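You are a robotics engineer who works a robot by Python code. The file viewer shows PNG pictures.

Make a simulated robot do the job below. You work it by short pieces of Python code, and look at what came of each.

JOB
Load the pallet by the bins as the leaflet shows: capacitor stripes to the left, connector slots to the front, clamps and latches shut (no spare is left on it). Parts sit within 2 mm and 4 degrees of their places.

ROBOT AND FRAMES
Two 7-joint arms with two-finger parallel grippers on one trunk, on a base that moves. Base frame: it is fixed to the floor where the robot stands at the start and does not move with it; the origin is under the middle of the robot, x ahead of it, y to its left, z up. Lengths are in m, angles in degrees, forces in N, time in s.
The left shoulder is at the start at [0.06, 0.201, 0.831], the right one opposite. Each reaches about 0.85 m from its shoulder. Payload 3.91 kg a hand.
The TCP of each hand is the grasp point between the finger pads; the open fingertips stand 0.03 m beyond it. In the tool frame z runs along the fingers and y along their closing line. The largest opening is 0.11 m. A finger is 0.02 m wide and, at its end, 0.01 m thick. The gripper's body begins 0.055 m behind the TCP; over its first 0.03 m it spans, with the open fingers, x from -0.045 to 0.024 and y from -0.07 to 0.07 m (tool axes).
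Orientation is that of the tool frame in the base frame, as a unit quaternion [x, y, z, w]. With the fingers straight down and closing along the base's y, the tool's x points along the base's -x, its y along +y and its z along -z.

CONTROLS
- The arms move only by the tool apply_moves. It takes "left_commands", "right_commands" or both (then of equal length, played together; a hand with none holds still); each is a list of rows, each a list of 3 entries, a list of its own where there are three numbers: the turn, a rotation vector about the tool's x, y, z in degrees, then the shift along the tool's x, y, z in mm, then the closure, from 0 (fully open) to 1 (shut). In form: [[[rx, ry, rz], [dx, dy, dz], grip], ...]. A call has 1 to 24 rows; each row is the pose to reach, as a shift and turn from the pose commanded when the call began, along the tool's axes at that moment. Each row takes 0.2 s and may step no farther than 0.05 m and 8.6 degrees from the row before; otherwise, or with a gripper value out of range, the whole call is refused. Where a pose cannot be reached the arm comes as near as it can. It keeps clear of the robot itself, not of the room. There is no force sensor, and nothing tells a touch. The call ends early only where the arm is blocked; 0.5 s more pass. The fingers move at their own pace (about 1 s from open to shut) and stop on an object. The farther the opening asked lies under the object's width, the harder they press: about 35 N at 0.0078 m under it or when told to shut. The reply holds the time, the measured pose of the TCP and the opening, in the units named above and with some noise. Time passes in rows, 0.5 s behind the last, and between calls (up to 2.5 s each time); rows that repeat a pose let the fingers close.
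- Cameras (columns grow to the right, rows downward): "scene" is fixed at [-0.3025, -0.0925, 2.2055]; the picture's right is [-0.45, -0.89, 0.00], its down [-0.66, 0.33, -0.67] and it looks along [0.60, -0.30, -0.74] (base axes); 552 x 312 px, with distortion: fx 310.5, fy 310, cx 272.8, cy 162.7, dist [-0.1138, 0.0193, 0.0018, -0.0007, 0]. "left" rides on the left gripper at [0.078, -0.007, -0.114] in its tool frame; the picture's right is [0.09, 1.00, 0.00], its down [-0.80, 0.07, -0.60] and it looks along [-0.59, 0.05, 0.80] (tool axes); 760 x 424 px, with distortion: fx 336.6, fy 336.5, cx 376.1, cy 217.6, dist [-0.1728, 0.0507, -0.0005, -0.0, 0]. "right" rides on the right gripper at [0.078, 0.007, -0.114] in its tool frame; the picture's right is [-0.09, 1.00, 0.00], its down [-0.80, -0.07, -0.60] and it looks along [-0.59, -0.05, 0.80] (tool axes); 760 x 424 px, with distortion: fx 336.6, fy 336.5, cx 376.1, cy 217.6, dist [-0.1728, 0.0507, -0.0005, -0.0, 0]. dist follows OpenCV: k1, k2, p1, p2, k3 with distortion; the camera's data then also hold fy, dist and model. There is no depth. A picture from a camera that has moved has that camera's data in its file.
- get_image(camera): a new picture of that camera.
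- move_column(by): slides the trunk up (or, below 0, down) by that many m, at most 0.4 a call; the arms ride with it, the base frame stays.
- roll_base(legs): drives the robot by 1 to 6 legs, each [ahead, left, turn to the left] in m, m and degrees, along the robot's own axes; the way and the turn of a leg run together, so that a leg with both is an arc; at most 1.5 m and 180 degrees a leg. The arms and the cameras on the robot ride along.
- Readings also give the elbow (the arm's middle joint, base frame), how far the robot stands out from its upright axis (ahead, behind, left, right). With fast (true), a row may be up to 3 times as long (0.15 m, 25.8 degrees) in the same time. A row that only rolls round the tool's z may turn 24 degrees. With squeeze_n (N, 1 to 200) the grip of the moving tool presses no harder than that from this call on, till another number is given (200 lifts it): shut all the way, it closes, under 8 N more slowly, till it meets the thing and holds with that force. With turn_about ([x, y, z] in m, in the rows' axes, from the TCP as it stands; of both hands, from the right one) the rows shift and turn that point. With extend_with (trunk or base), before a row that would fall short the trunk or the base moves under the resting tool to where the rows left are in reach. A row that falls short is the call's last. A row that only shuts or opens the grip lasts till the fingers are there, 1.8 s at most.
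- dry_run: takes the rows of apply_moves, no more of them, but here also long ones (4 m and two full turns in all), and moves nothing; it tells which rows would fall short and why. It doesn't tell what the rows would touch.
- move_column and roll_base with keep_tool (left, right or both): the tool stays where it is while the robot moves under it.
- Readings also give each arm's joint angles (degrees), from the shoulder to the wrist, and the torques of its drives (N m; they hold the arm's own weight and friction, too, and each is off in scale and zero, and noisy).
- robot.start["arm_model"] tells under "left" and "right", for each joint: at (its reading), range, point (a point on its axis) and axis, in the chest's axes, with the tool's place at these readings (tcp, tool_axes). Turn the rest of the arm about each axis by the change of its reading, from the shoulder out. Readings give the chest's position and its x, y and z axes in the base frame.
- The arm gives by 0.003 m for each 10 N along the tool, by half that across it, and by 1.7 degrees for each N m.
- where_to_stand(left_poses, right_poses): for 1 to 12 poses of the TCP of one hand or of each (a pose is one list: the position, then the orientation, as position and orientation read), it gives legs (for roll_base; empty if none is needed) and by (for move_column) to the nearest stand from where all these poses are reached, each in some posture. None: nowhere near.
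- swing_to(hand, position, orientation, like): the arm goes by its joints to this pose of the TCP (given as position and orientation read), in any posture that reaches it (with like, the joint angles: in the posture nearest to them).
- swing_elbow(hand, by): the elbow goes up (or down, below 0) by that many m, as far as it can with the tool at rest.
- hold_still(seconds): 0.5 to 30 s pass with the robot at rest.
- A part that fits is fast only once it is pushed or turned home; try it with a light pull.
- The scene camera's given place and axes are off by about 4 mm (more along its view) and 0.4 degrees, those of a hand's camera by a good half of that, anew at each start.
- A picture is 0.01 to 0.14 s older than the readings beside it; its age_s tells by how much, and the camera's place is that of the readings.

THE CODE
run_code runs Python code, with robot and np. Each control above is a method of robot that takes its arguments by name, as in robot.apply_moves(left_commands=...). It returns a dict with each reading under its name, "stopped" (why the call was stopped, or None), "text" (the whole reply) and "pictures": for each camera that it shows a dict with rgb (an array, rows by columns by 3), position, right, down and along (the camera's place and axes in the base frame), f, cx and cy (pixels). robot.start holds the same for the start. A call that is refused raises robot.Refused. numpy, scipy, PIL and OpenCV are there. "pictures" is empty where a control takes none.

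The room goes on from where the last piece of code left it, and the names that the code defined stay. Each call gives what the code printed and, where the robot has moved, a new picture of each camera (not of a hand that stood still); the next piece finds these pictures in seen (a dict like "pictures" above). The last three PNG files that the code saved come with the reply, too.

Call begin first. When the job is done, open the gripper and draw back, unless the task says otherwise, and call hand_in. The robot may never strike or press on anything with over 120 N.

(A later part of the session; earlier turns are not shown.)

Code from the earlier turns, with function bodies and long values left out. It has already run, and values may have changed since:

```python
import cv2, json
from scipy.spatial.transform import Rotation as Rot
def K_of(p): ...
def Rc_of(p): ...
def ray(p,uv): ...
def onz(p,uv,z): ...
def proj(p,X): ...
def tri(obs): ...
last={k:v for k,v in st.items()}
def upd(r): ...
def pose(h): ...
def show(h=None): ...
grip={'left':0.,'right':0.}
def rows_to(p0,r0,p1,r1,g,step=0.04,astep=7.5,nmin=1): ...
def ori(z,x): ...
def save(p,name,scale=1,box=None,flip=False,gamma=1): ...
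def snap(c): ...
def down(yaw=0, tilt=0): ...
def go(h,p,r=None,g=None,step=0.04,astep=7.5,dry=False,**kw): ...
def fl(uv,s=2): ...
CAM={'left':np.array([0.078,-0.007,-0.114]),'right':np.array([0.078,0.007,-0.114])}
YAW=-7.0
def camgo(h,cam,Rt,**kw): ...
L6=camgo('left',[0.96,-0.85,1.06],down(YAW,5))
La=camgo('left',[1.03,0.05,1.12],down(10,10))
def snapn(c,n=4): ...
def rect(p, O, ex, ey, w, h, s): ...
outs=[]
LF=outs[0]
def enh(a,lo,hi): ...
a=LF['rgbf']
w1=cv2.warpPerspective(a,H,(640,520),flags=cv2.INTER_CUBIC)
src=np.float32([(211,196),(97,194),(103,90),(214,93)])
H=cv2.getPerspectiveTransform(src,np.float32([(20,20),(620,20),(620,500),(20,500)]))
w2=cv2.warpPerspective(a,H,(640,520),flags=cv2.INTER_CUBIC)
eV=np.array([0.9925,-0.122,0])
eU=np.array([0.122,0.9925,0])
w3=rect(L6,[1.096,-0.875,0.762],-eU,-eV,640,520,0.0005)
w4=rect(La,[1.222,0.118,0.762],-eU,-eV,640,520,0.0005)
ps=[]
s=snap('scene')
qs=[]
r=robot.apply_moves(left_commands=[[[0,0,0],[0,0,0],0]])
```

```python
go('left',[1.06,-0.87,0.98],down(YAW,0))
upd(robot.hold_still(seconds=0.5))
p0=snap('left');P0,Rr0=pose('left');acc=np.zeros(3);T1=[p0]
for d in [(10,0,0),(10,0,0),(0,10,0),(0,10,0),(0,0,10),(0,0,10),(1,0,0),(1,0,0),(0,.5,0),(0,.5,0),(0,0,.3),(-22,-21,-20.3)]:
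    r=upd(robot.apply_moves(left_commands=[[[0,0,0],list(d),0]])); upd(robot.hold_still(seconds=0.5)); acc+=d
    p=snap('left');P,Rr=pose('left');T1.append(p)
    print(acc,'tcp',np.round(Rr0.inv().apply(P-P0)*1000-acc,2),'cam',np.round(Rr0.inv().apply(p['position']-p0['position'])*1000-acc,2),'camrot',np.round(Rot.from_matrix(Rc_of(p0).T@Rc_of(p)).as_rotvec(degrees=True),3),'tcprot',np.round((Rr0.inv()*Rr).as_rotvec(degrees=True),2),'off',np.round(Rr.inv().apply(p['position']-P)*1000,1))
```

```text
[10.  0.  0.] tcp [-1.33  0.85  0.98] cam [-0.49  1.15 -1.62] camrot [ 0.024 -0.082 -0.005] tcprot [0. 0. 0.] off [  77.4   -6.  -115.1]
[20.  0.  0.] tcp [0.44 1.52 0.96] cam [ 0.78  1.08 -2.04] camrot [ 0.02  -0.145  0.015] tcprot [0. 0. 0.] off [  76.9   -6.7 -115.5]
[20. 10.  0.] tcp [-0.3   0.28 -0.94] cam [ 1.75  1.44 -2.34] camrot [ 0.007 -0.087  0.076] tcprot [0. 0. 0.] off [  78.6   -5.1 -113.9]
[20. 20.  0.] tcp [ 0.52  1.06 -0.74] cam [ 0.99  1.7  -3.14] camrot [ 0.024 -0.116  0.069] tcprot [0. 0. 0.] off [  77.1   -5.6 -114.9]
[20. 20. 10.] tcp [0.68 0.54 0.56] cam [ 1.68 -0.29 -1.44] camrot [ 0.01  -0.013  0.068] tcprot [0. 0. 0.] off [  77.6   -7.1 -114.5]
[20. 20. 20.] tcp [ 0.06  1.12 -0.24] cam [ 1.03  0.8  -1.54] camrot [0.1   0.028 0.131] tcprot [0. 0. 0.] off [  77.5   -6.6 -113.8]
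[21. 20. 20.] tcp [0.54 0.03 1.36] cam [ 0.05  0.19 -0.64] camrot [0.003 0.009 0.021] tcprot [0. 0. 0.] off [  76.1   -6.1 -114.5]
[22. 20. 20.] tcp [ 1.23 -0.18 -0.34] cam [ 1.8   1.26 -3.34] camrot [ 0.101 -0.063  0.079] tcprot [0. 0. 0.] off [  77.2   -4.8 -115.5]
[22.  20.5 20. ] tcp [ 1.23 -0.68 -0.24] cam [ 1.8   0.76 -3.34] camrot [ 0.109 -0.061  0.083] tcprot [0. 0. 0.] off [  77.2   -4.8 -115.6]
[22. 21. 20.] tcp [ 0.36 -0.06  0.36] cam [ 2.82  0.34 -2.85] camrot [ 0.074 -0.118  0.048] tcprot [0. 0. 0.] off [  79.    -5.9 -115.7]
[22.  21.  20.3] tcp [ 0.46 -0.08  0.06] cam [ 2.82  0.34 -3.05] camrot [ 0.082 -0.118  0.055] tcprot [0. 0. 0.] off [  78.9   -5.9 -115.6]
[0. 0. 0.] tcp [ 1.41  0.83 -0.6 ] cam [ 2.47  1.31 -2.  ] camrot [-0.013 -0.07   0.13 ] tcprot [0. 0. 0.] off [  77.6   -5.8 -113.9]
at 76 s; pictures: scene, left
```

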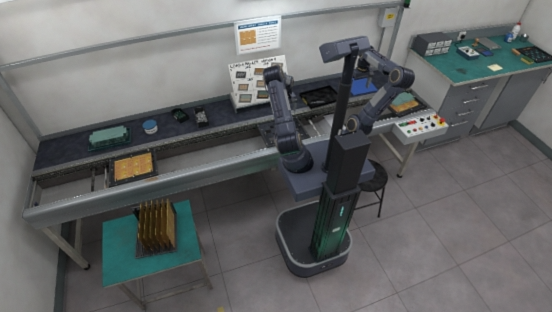

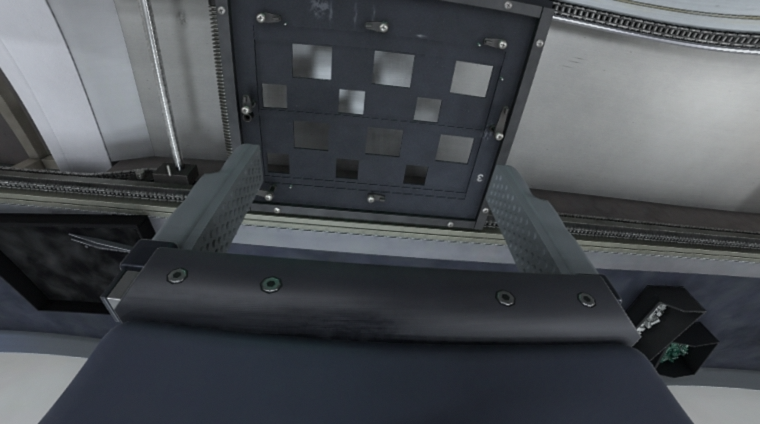

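```python
def gray(p): return cv2.cvtColor(p['rgb'],cv2.COLOR_RGB2GRAY)
g0=gray(T1[0]);m=np.zeros_like(g0);m[10:140,250:500]=255;m[140:200,280:470]=255
pts=cv2.goodFeaturesToTrack(g0,60,0.03,8,mask=m)
X=np.array([onz(T1[0],q[0],0.764) for q in pts])
R0c=Rc_of(T1[0]);acc=np.zeros(3)
for d,p in zip([(10,0,0),(10,0,0),(0,10,0),(0,10,0),(0,0,10),(0,0,10),(1,0,0),(1,0,0),(0,.5,0),(0,.5,0),(0,0,.3),(-22,-21,-20.3)],T1[1:]):
    acc+=d
    q=dict(T1[0]);q['position']=T1[0]['position']+Rr0.apply(acc)/1000
    g=proj(q,X).astype(np.float32).reshape(-1,1,2)
    n,s_,e=cv2.calcOpticalFlowPyrLK(g0,gray(p),pts,g.copy(),winSize=(13,13),maxLevel=1,flags=cv2.OPTFLOW_USE_INITIAL_FLOW)
    dd=(n-g)[:,0]; print(acc,np.round(np.median(dd,0),2),np.round(np.median(np.abs(dd-np.median(dd,0)),0),2))
```

```text
[10.  0.  0.] [-0.69 -0.18] [0.31 0.24]
[20.  0.  0.] [-0.7  0.2] [0.32 0.31]
[20. 10.  0.] [-0.59 -0.01] [0.41 0.41]
[20. 20.  0.] [-0.56  0.03] [0.5  0.45]
[20. 20. 10.] [-0.11  1.19] [0.44 0.59]
[20. 20. 20.] [-0.43  0.6 ] [0.46 0.5 ]
[21. 20. 20.] [-0.29  0.61] [0.44 0.58]
[22. 20. 20.] [-0.33  0.5 ] [0.5  0.63]
[22.  20.5 20. ] [0.14 0.64] [0.56 0.65]
[22. 21. 20.] [-0.4   1.03] [0.53 0.77]
[22.  21.  20.3] [-0.32  1.03] [0.51 0.81]
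[0. 0. 0.] [-1.11  1.85] [0.48 0.3 ]
at 76 s; pictures: none, as the robot has not moved
```

```python
for p in T1[1:]:
    g=proj(p,X).astype(np.float32).reshape(-1,1,2)
    n,s_,e=cv2.calcOpticalFlowPyrLK(g0,gray(p),pts,g.copy(),winSize=(13,13),maxLevel=1,flags=cv2.OPTFLOW_USE_INITIAL_FLOW)
    dd=(n-g)[:,0]; print(np.round(np.median(dd,0),2),np.round(np.median(np.abs(dd-np.median(dd,0)),0),2))
```

```text
[-0.09  0.77] [0.28 0.23]
[-0.38  0.05] [0.18 0.19]
[ 0.52 -0.8 ] [0.41 0.36]
[0.67 0.07] [0.77 0.28]
[-0.28  0.05] [0.55 0.51]
[ 0.86 -0.37] [0.54 0.43]
[-0.04  0.78] [0.47 0.54]
[ 0.92 -0.53] [1.   0.35]
[ 0.92 -0.53] [0.97 0.33]
[-0.34 -1.13] [0.89 0.38]
[-0.28 -1.09] [0.86 0.41]
[0.42 0.19] [0.13 0.14]
at 76 s; pictures: none, as the robot has not moved
```

```python
np.set_printoptions(precision=4,suppress=True)
cmd={};cvar={}
def sync(h=None):
    for a in ([h] if h else ['left','right']): cmd[a]=pose(a);cvar[a]=1.0
def filt(h):
    p,r=cmd[h];pm,rm=pose(h);k=cvar[h]/(cvar[h]+1.0);cvar[h]=(1-k)*cvar[h]+0.004
    cmd[h]=(p+k*(pm-p), r*Rot.from_rotvec(k*(r.inv()*rm).as_rotvec()))
sync()
def mkrows(h,way,step,astep,g):
    p0,r0=cmd[h];rows=[];poses=[];pa,ra=p0,r0
    for pb,rb in way:
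        pb=np.array(pb,float); rb=ra if rb is None else rb
        rv=(ra.inv()*rb).as_rotvec(); n=max(1,int(np.ceil(np.linalg.norm(pb-pa)/step)),int(np.ceil(np.degrees(np.linalg.norm(rv))/astep)))
        for i in range(1,n+1): poses.append((pa+(pb-pa)*i/n, ra*Rot.from_rotvec(rv*i/n)))
        pa,ra=pb,rb
    return poses
def rel(h,poses,g):
    p0,r0=cmd[h]
    return [[(r0.inv()*r).as_rotvec(degrees=True).tolist(),(r0.inv().apply(p-p0)*1000).tolist(),float(g)] for p,r in poses]
class Fail(Exception): pass
def check(h,way,step=0.04,astep=7.5):
    poses=mkrows(h,way,step,astep,0)
    if len(poses)>24: idx=np.unique(np.linspace(0,len(poses)-1,24).round().astype(int)); poses=[poses[i] for i in idx]
    return robot.dry_run(**{h+'_commands':rel(h,poses,grip[h])})['text']
def path(h,way,g=None,step=0.04,astep=7.5,free=True,chk=True,**kw):
    if chk:
        t=check(h,way,step,astep)
        if 'every row' not in t: raise Fail(t)
    if g is not None: grip[h]=g
    poses=mkrows(h,way,step,astep,grip[h])
    while poses:
        part,poses=poses[:24],poses[24:]
        res=upd(robot.apply_moves(**{h+'_commands':rel(h,part,grip[h])},**kw))
        if res.get('stopped') or 'out of reach' in res['text'] or 'short' in res['text']:
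            print(res['text']); sync(h); raise Fail('stopped')
        cmd[h]=part[-1]
    e=(pose(h)[0]-cmd[h][0])*1000
    if np.linalg.norm(e)>4.5: print('off by',np.round(e,1))
    if free: filt(h)
    return res
def go(h,p,r=None,**kw): return path(h,[(p,r)],**kw)
def mv(h,d,**kw): return go(h,cmd[h][0]+np.array(d,float),None,**kw)
def setgrip(h,w=None,g=None,**kw):
    if g is None: g=1-w/0.11
    grip[h]=g
    r=upd(robot.apply_moves(**{h+'_commands':[[[0,0,0],[0,0,0],float(g)]]},**kw)); return last[h+'_width']
def camgo(h,cam,Rt,n=1,**kw):
    go(h,np.array(cam)-Rt.apply(CAM[h]),Rt,**kw); return snapn(h,n)
def roll(legs,**kw):
    r=upd(robot.roll_base(legs=legs,**kw)); sync(); return r
def column(by,**kw):
    r=upd(robot.move_column(by=by,**kw)); sync(); return r
def swing(h,p,r,like=None):
    kw={} if like is None else dict(like=[float(x) for x in like])
    res=upd(robot.swing_to(hand=h,position=[float(x) for x in p],orientation=r.as_quat().tolist(),**kw)); cmd[h]=(np.array(p,float),r);cvar[h]=0.3
    if res.get('stopped'): sync(h)
    return res
def W(v,u,z): return v*eV+u*eU+np.array([0,0,z])
def VU(p): p=np.array(p); return np.array([p@eV,p@eU,p[2]])
print(VU(cmd['left'][0]),VU(cmd['right'][0]))
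go('left',W(1.1,-0.62,1.1),down(YAW,0))
go('right',W(1.1,-1.0,1.05),down(YAW,0),g=0.9)
G1=camgo('left',W(1.1,-0.70,1.2),down(YAW-90,50),n=3)
show()
save(G1,'g1.png',3,box=(130,0,630,280),flip=True,gamma=0.7)
```

```text
[ 1.1571 -0.7347  0.9812] [ 0.9678 -1.1089  1.201 ]
left [0.9976, -0.9659, 1.1852] [0.678, 0.602, -0.317, 0.278] w 0.11 q [5.5, 31.7, 39.8, 94.5, 9.2, 46.3, -68.2] elb [0.835, -0.5689, 1.3972]
right [0.9681, -1.127, 1.0496] [0.06, 0.998, -0.002, 0.0] w 0.0103 q [-6.5, 22.1, -3.5, 105.1, -22.9, 56.0, 16.6] elb [0.7089, -1.1686, 1.4312]
t 83.0 base [0.5624, -0.8542, -6.6] trunk [-0.575, 0.015] out [0.518, 0.287, 0.393, 0.361]
at 83 s; pictures: scene, right, left, g1.png
```

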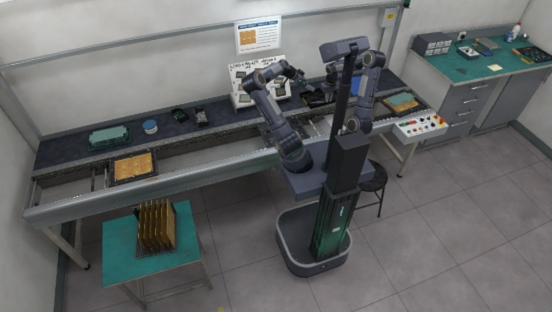

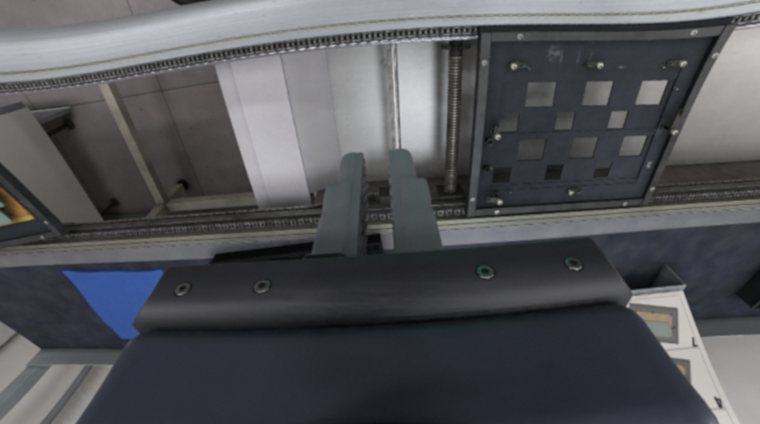

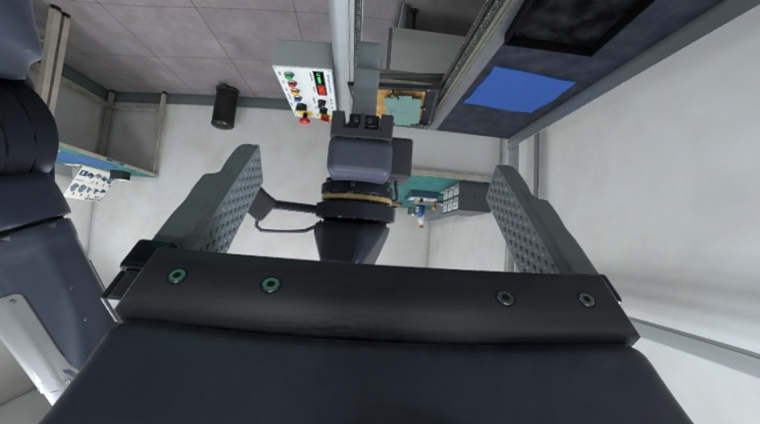

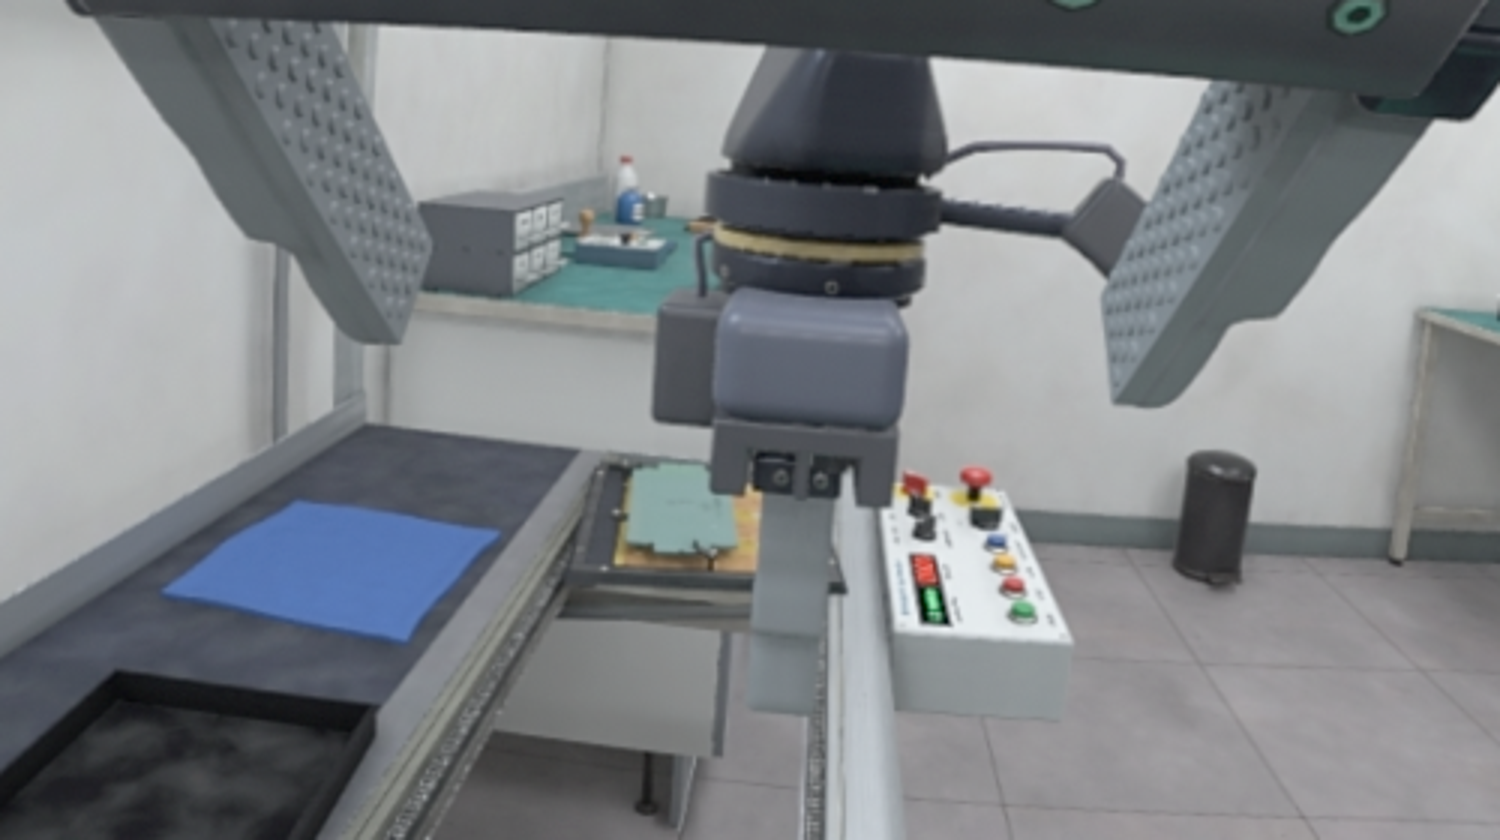

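```python
def grid(a,s,step,O=(0,0),col=(255,0,0),lab=True):
    a=np.ascontiguousarray(a).copy();h,w=a.shape[:2]
    o=a.copy()
    for k in range(-200,200):
        x=(k*step-O[0])/s+(w-1)/2; y=(k*step-O[1])/s+(h-1)/2
        if 0<=x<w:
            cv2.line(o,(int(round(x)),0),(int(round(x)),h),col,1)
            if lab: cv2.putText(a,'%g'%round(k*step*1000,1),(int(x)+2,12),0,0.4,(255,255,0),1);cv2.putText(o,'%g'%round(k*step*1000,1),(int(x)+2,12),0,0.4,(255,255,0),1)
        if 0<=y<h:
            cv2.line(o,(0,int(round(y))),(w,int(round(y))),col,1)
            if lab: cv2.putText(a,'%g'%round(k*step*1000,1),(2,int(y)-2),0,0.4,(255,255,0),1);cv2.putText(o,'%g'%round(k*step*1000,1),(2,int(y)-2),0,0.4,(255,255,0),1)
    return cv2.addWeighted(a,0.7,o,0.3,0)
def gam(a,g): return (255*(a/255.)**g).astype(np.uint8)
Pr,Rr=cmd['right'];M=Rr.as_matrix()
a1=grid(gam(rect(G1,Pr-0.06*M[:,2]+0.02*M[:,0],M[:,0],M[:,2],700,800,0.0003),.7),0.0003,0.01,(0.02,-0.06))
go('right',W(1.1,-1.0,1.05),down(YAW+90,0))
G2=camgo('left',W(1.1,-0.73,1.13),down(YAW-90,60),n=3)
Pr,Rr=cmd['right'];M=Rr.as_matrix()
a2=grid(gam(rect(G2,Pr-0.06*M[:,2]-0.01*M[:,0],M[:,1],M[:,2],700,800,0.0003),.7),0.0003,0.01,(0,-0.06))
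save(np.hstack([a1,a2]),'g2.png')
```

```text
at 87 s; pictures: scene, right, left, g2.png
```

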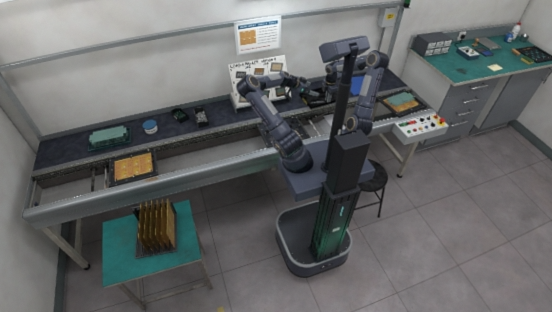

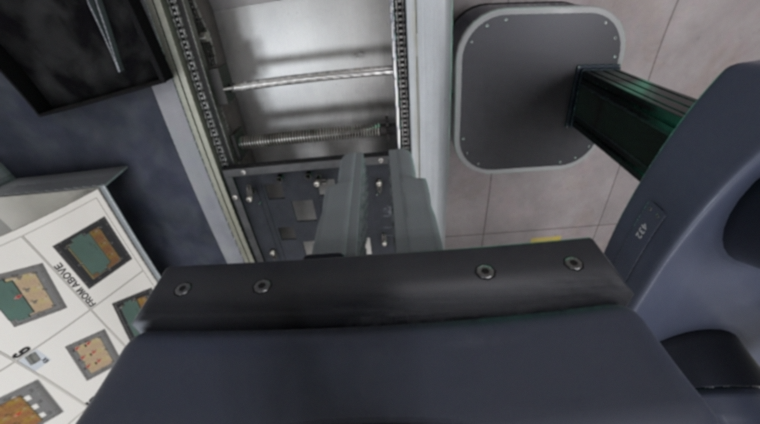

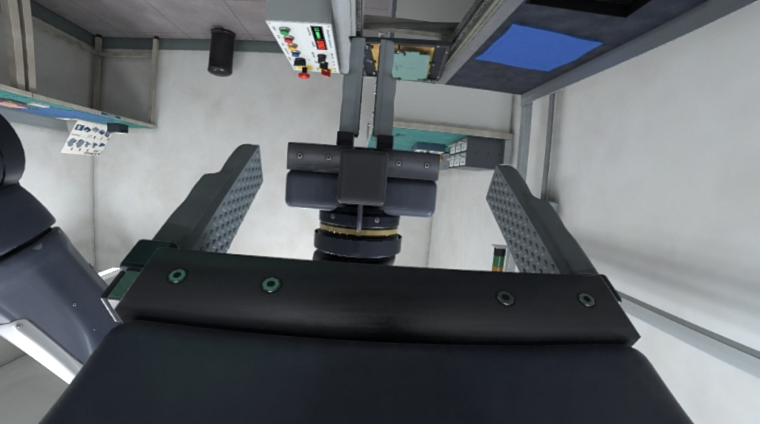

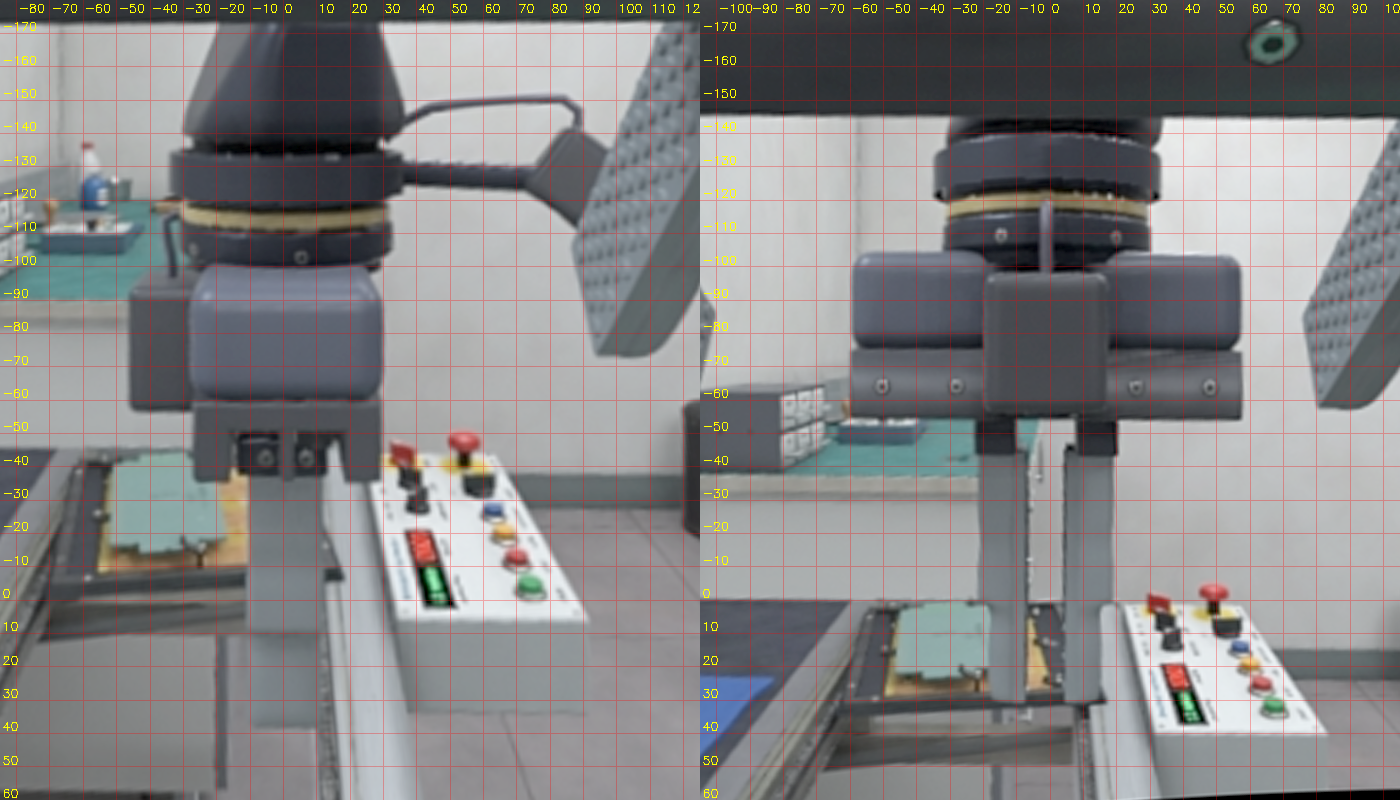

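```python
go('right',W(1.0,-1.15,1.15),down(YAW,0),g=0)
go('left',W(1.1,-0.72,1.05),down(YAW-40,10))
PV=[]
def look(h,T,yaw,tilt,dist,ang=20,n=3,**kw):
    # put the point T at 'ang' degrees from the tool's z in the picture, 'dist' from the camera
    Rt=down(yaw,tilt); d=Rt.apply([-np.sin(np.radians(ang)),0,np.cos(np.radians(ang))])
    return camgo(h,np.array(T)-dist*d,Rt,n=n,**kw)
for (v,u,yaw,tilt,dist) in [(1.195,-0.735,-45,0,0.33),(1.195,-0.735,-7,-10,0.34),(1.14,-0.8,-7,-5,0.21),(1.14,-0.66,-7,-5,0.21),(1.25,-0.66,-7,5,0.22),(1.25,-0.8,-7,5,0.22),(1.195,-0.735,40,0,0.3),(1.195,-0.735,-7,20,0.3)]:
    try: PV.append(look('left',W(v,u,0.762),YAW+7+yaw,tilt,dist))
    except Fail as e: print(v,u,yaw,e)
ims=[gam(rect(p,W(1.195,-0.735,0.762),-eU,-eV,480,400,0.0007),.7) for p in PV]
while len(ims)%3: ims.append(np.zeros_like(ims[0]))
save(np.vstack([np.hstack(ims[i:i+3]) for i in range(0,len(ims),3)]),'pv.png')
```

```text
at 104 s; pictures: scene, right, left, pv.png
```

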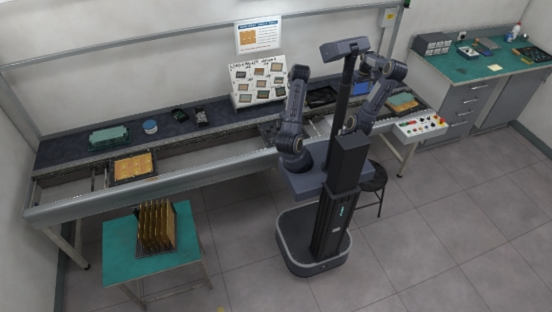

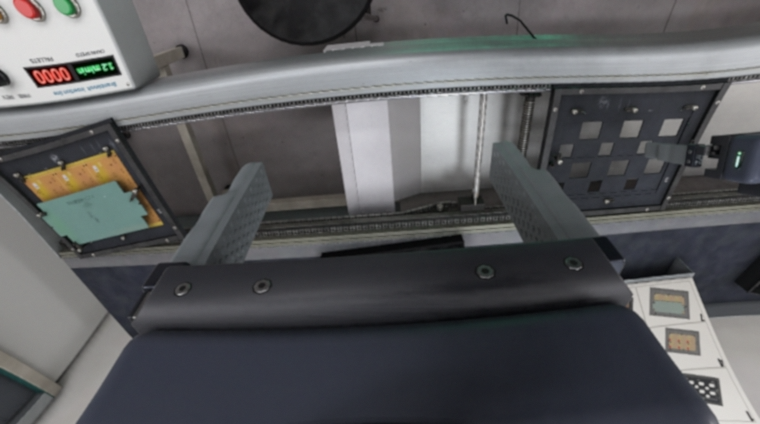

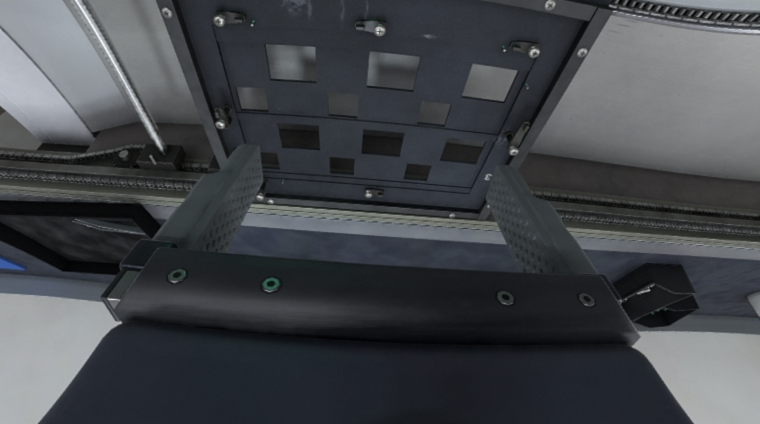

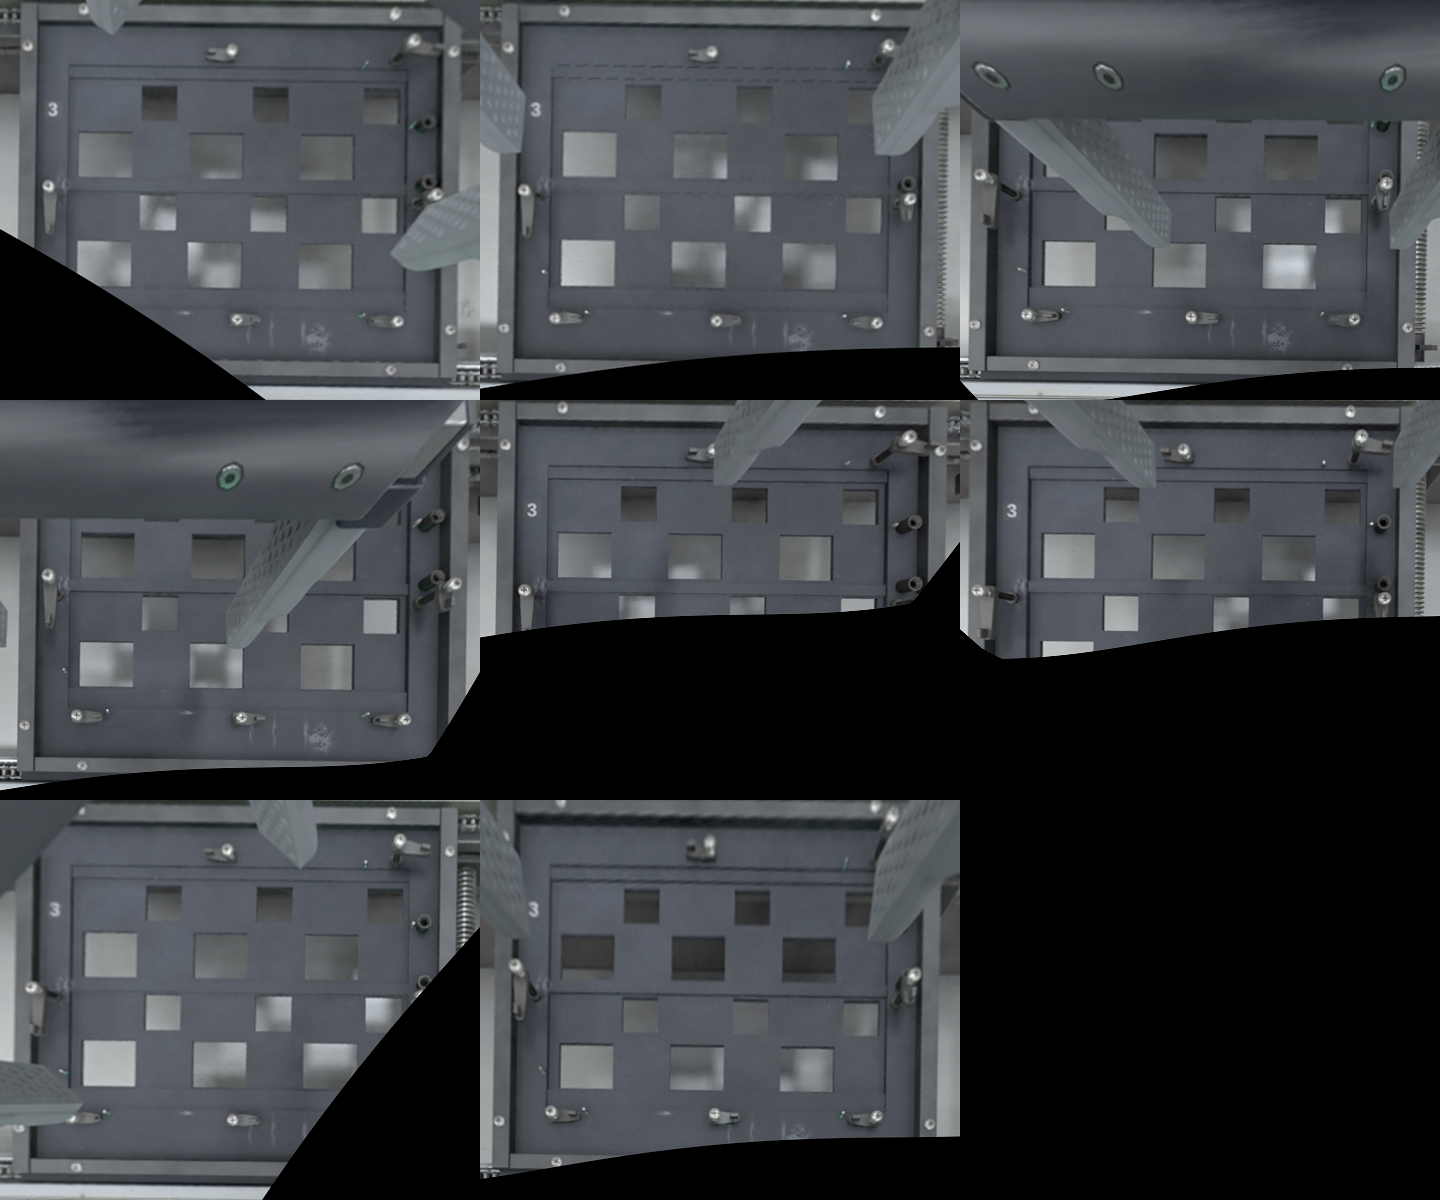

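```python
save(PV[3],'a.png',3,box=(60,0,560,270),flip=True,gamma=0.6)
save(PV[4],'b.png',3,box=(60,0,560,270),flip=True,gamma=0.6)
save(PV[2],'c.png',3,box=(200,0,700,270),flip=True,gamma=0.6)
```

```text
at 104 s; pictures: a.png, b.png, c.png
```

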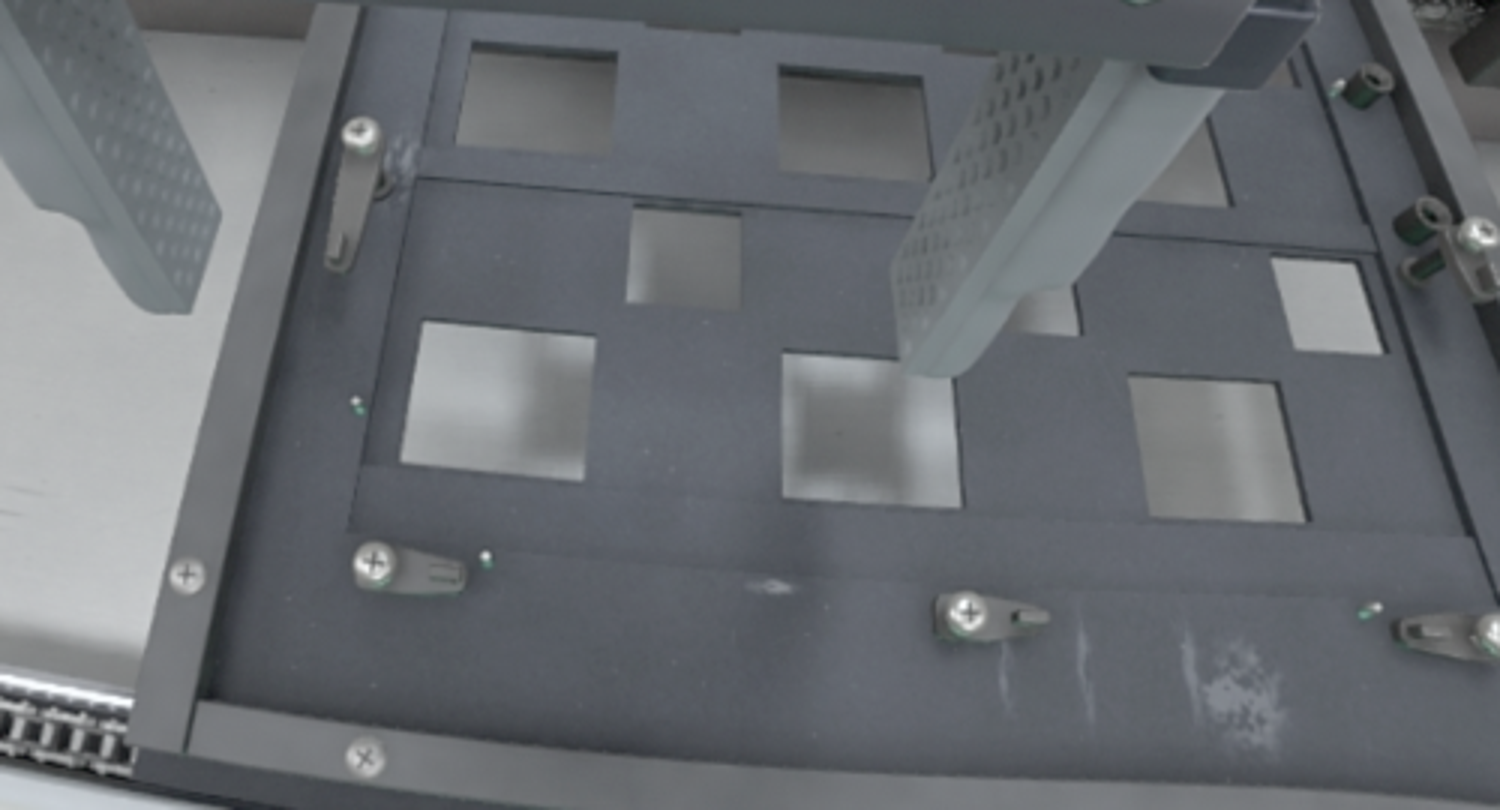

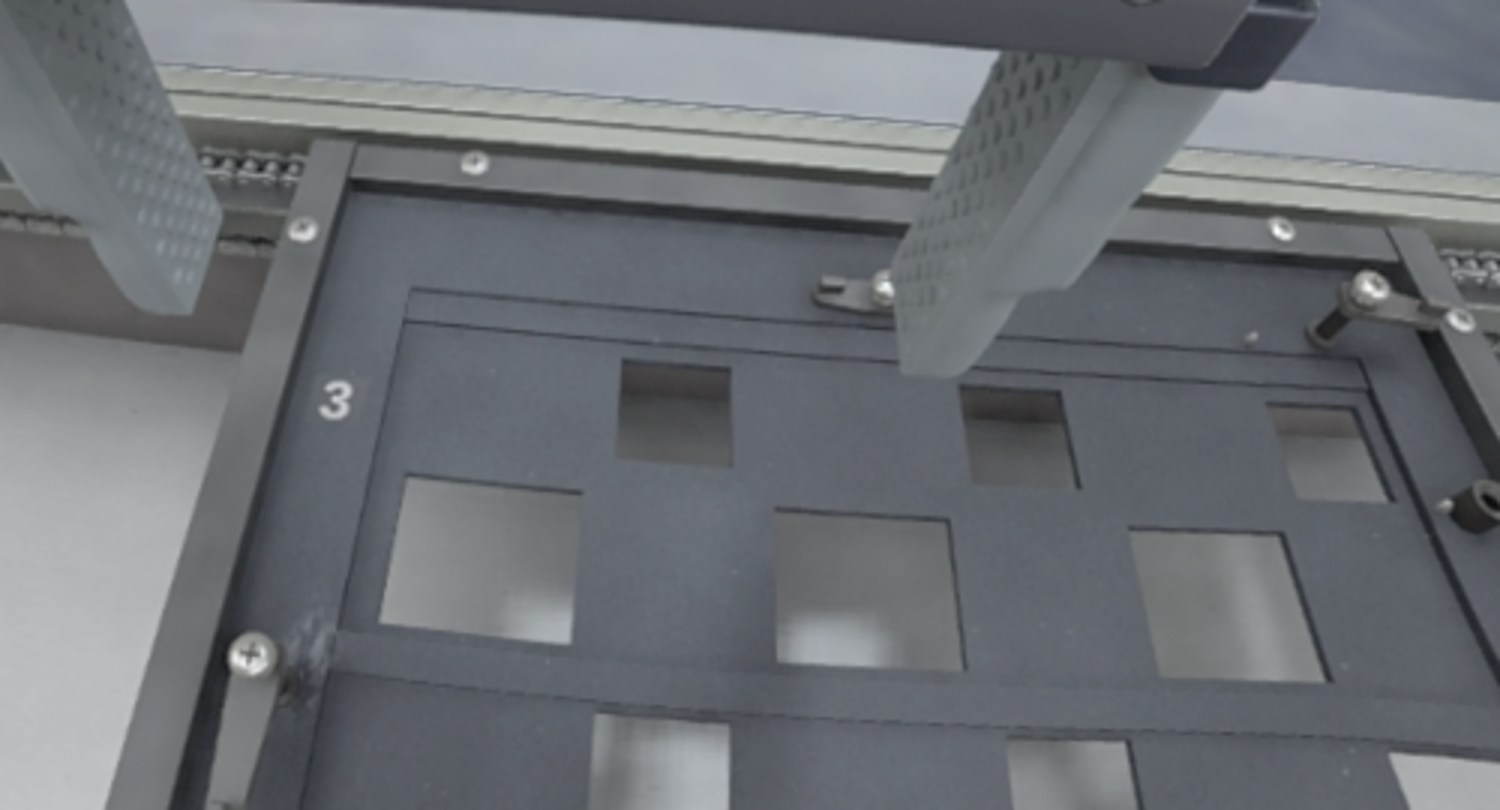

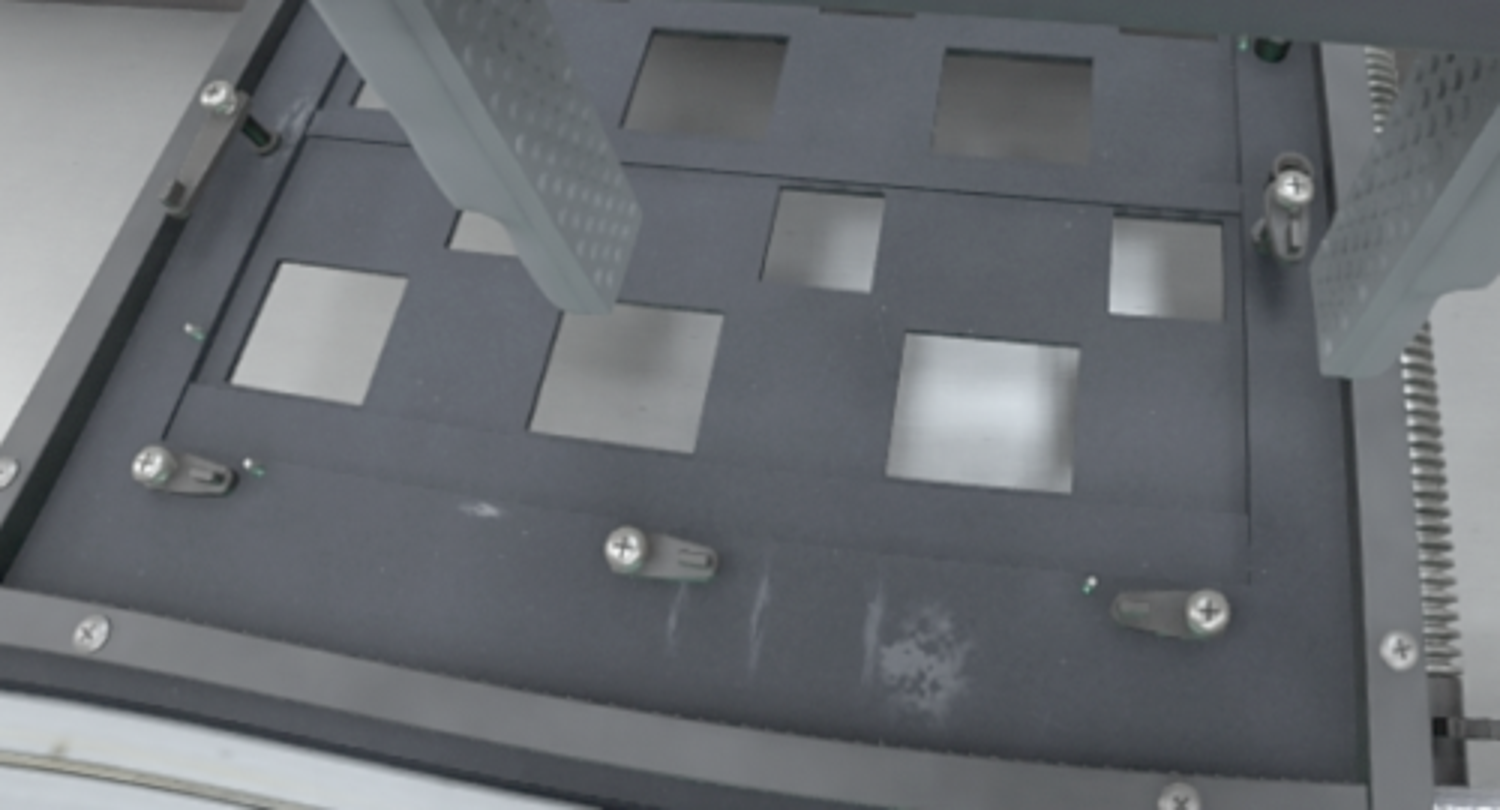

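```python
def uf(xy,box,s=3): return (box[2]-.5-(xy[0]+.5)/s, box[3]-.5-(xy[1]+.5)/s)
bA=(60,0,560,270);bC=(200,0,700,270)
A=lambda x,y:(PV[3],uf((x,y),bA));B=lambda x,y:(PV[4],uf((x,y),bA));C_=lambda x,y:(PV[2],uf((x,y),bC))
obs={'latchL':[A(360,133),B(252,655),C_(217,95)],'clampFL':[A(373,562),C_(151,464)],'clampFM':[A(968,611),C_(625,548)],'clampFR':[A(1497,633),C_(1208,611)],
'latchR':[A(1479,235),C_(1294,186)],'pinL':[A(355,402),C_(190,329)],'pinFL':[A(486,556),C_(249,464)],'pinFR':[A(1376,608),C_(1091,582)],
'screwLF':[A(186,574),C_(3,471)],'screwFL':[A(365,758),C_(90,633)],'pocketFL':[A(348,529),C_(163,441)],'ledgeL':[A(361,464),C_(191,382)],'ledgeR':[A(1472,537),C_(1246,514)],
'ribL':[A(414,177),C_(306,134),B(329,671)],'ribR':[A(1376,253),C_(1242,213)],'winA':[A(423,321),C_(281,261)],'winB':[A(1280,380),C_(1081,347)],'scuff':[A(770,587),C_(481,510)],
'bush1':[A(1375,78),B(1488,495)],'pinR':[A(1338,87),B(1444,505),C_(1243,42)],'latchLbase':[A(380,187),C_(265,143)],'latchLtab':[A(341,245),C_(176,191)],'clampFMtab':[A(1030,615),C_(694,557)]}
for k,o in obs.items():
    X,e=tri(o); print(k,np.round(VU(X)*1000,1),e)
```

```text
latchL [1197.6 -606.3  784.5] [[1.4, -0.4], [-2.9, 1.2], [0.9, -0.3]]
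clampFL [1113.2 -622.1  770. ] [[-0.0, 0.2], [0.1, -0.2]]
clampFM [1111.6 -732.6  771.9] [[0.0, 0.0], [0.0, -0.0]]
clampFR [1110.4 -841.6  770. ] [[0.0, 0.1], [0.0, -0.1]]
latchR [1191.7 -857.8  786.1] [[-0.1, 1.0], [0.1, -1.0]]
pinL [1145.2 -612.3  765.3] [[-0.0, 0.2], [0.0, -0.2]]
pinFL [1117.1 -642.7  766.2] [[-0.0, 0.3], [0.1, -0.3]]
pinFR [1114.5 -820.1  767.3] [[0.1, 0.4], [0.0, -0.4]]
screwLF [1107.  -586.9  769.9] [[-0.1, 0.7], [0.3, -0.6]]
screwFL [1079.5 -626.   770.7] [[-0.1, 0.7], [0.3, -0.6]]
pocketFL [1120.1 -614.5  761.3] [[0.0, -0.2], [-0.1, 0.2]]
ledgeL [1133.9 -614.8  760.8] [[-0.1, 0.5], [0.1, -0.4]]
ledgeR [1130.2 -850.8  762.8] [[0.0, 0.2], [0.0, -0.2]]
ribL [1201.9 -614.6  760.1] [[1.0, -0.1], [1.0, -0.9], [-2.3, 1.5]]
ribR [1198.7 -852.9  761.3] [[-0.0, 0.3], [0.0, -0.4]]
winA [1167.5 -622.3  757.4] [[-0.0, 0.4], [0.1, -0.4]]
winB [1164.4 -816.9  760.1] [[-0.0, -0.2], [-0.0, 0.2]]
scuff [1115.9 -697.2  762.9] [[-0.0, 0.4], [0.1, -0.3]]
bush1 [1248.1 -865.4  767.7] [[1.1, -0.4], [-1.4, 0.3]]
pinR [1245.9 -855.   765.3] [[0.9, -0.2], [-1.0, -0.1], [-0.2, 0.3]]
latchLbase [1196.1 -608.9  765.3] [[-0.0, 0.3], [0.0, -0.3]]
latchLtab [1172.1 -607.7  782.7] [[-0.0, 0.1], [0.0, -0.1]]
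clampFMtab [1111.7 -745.5  769.7] [[0.0, 0.4], [0.1, -0.4]]
at 104 s; pictures: none, as the robot has not moved
```

```python
def basepose():
    x,y,hd=last['robot x, y, heading']; return np.array([x,y,0.]),hd
def rollto(v,u,hd=None,**kw):
    b,h0=basepose(); d=Rot.from_euler('z',-h0,degrees=True).apply(W(v,u,0)-b)
    if hd is None: hd=h0
    return roll([[float(d[0]),float(d[1]),0.]]+([[0,0,float(hd-h0)]] if abs(hd-h0)>0.5 else []),**kw)
go('left',W(1.05,-0.56,1.1),down(YAW,0))
go('right',W(1.0,-1.0,1.15),down(YAW,0))
rollto(0.35,-0.4,-7); show()
RK=[]
for (yaw,tilt,dist) in [(50,35,0.45),(-10,15,0.45)]:
    try: RK.append(look('left',[0.76,0.12,0.72],yaw,tilt,dist))
    except Fail as e: print(e)
for i,p in enumerate(RK): save(p,f'rk{i}.png',3,box=(130,0,630,280),flip=True,gamma=0.7)
```

```text
left [0.7172, -0.2678, 1.0992] [0.058, 0.998, 0.0, 0.001] w 0.11 q [-31.6, 12.2, -27.3, 110.5, -16.4, 61.2, 13.0] elb [0.4567, -0.1734, 1.4538]
right [0.6134, -0.6973, 1.1499] [0.061, 0.998, 0.0, 0.001] w 0.1096 q [1.0, -1.2, 12.8, 113.5, -20.4, 72.8, 19.1] elb [0.3216, -0.7543, 1.445]
t 110.7 base [0.3065, -0.4341, -6.7] trunk [-0.575, 0.015] out [0.437, 0.287, 0.341, 0.386]
at 117 s; pictures: scene, right, left, rk0.png, rk1.png
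```

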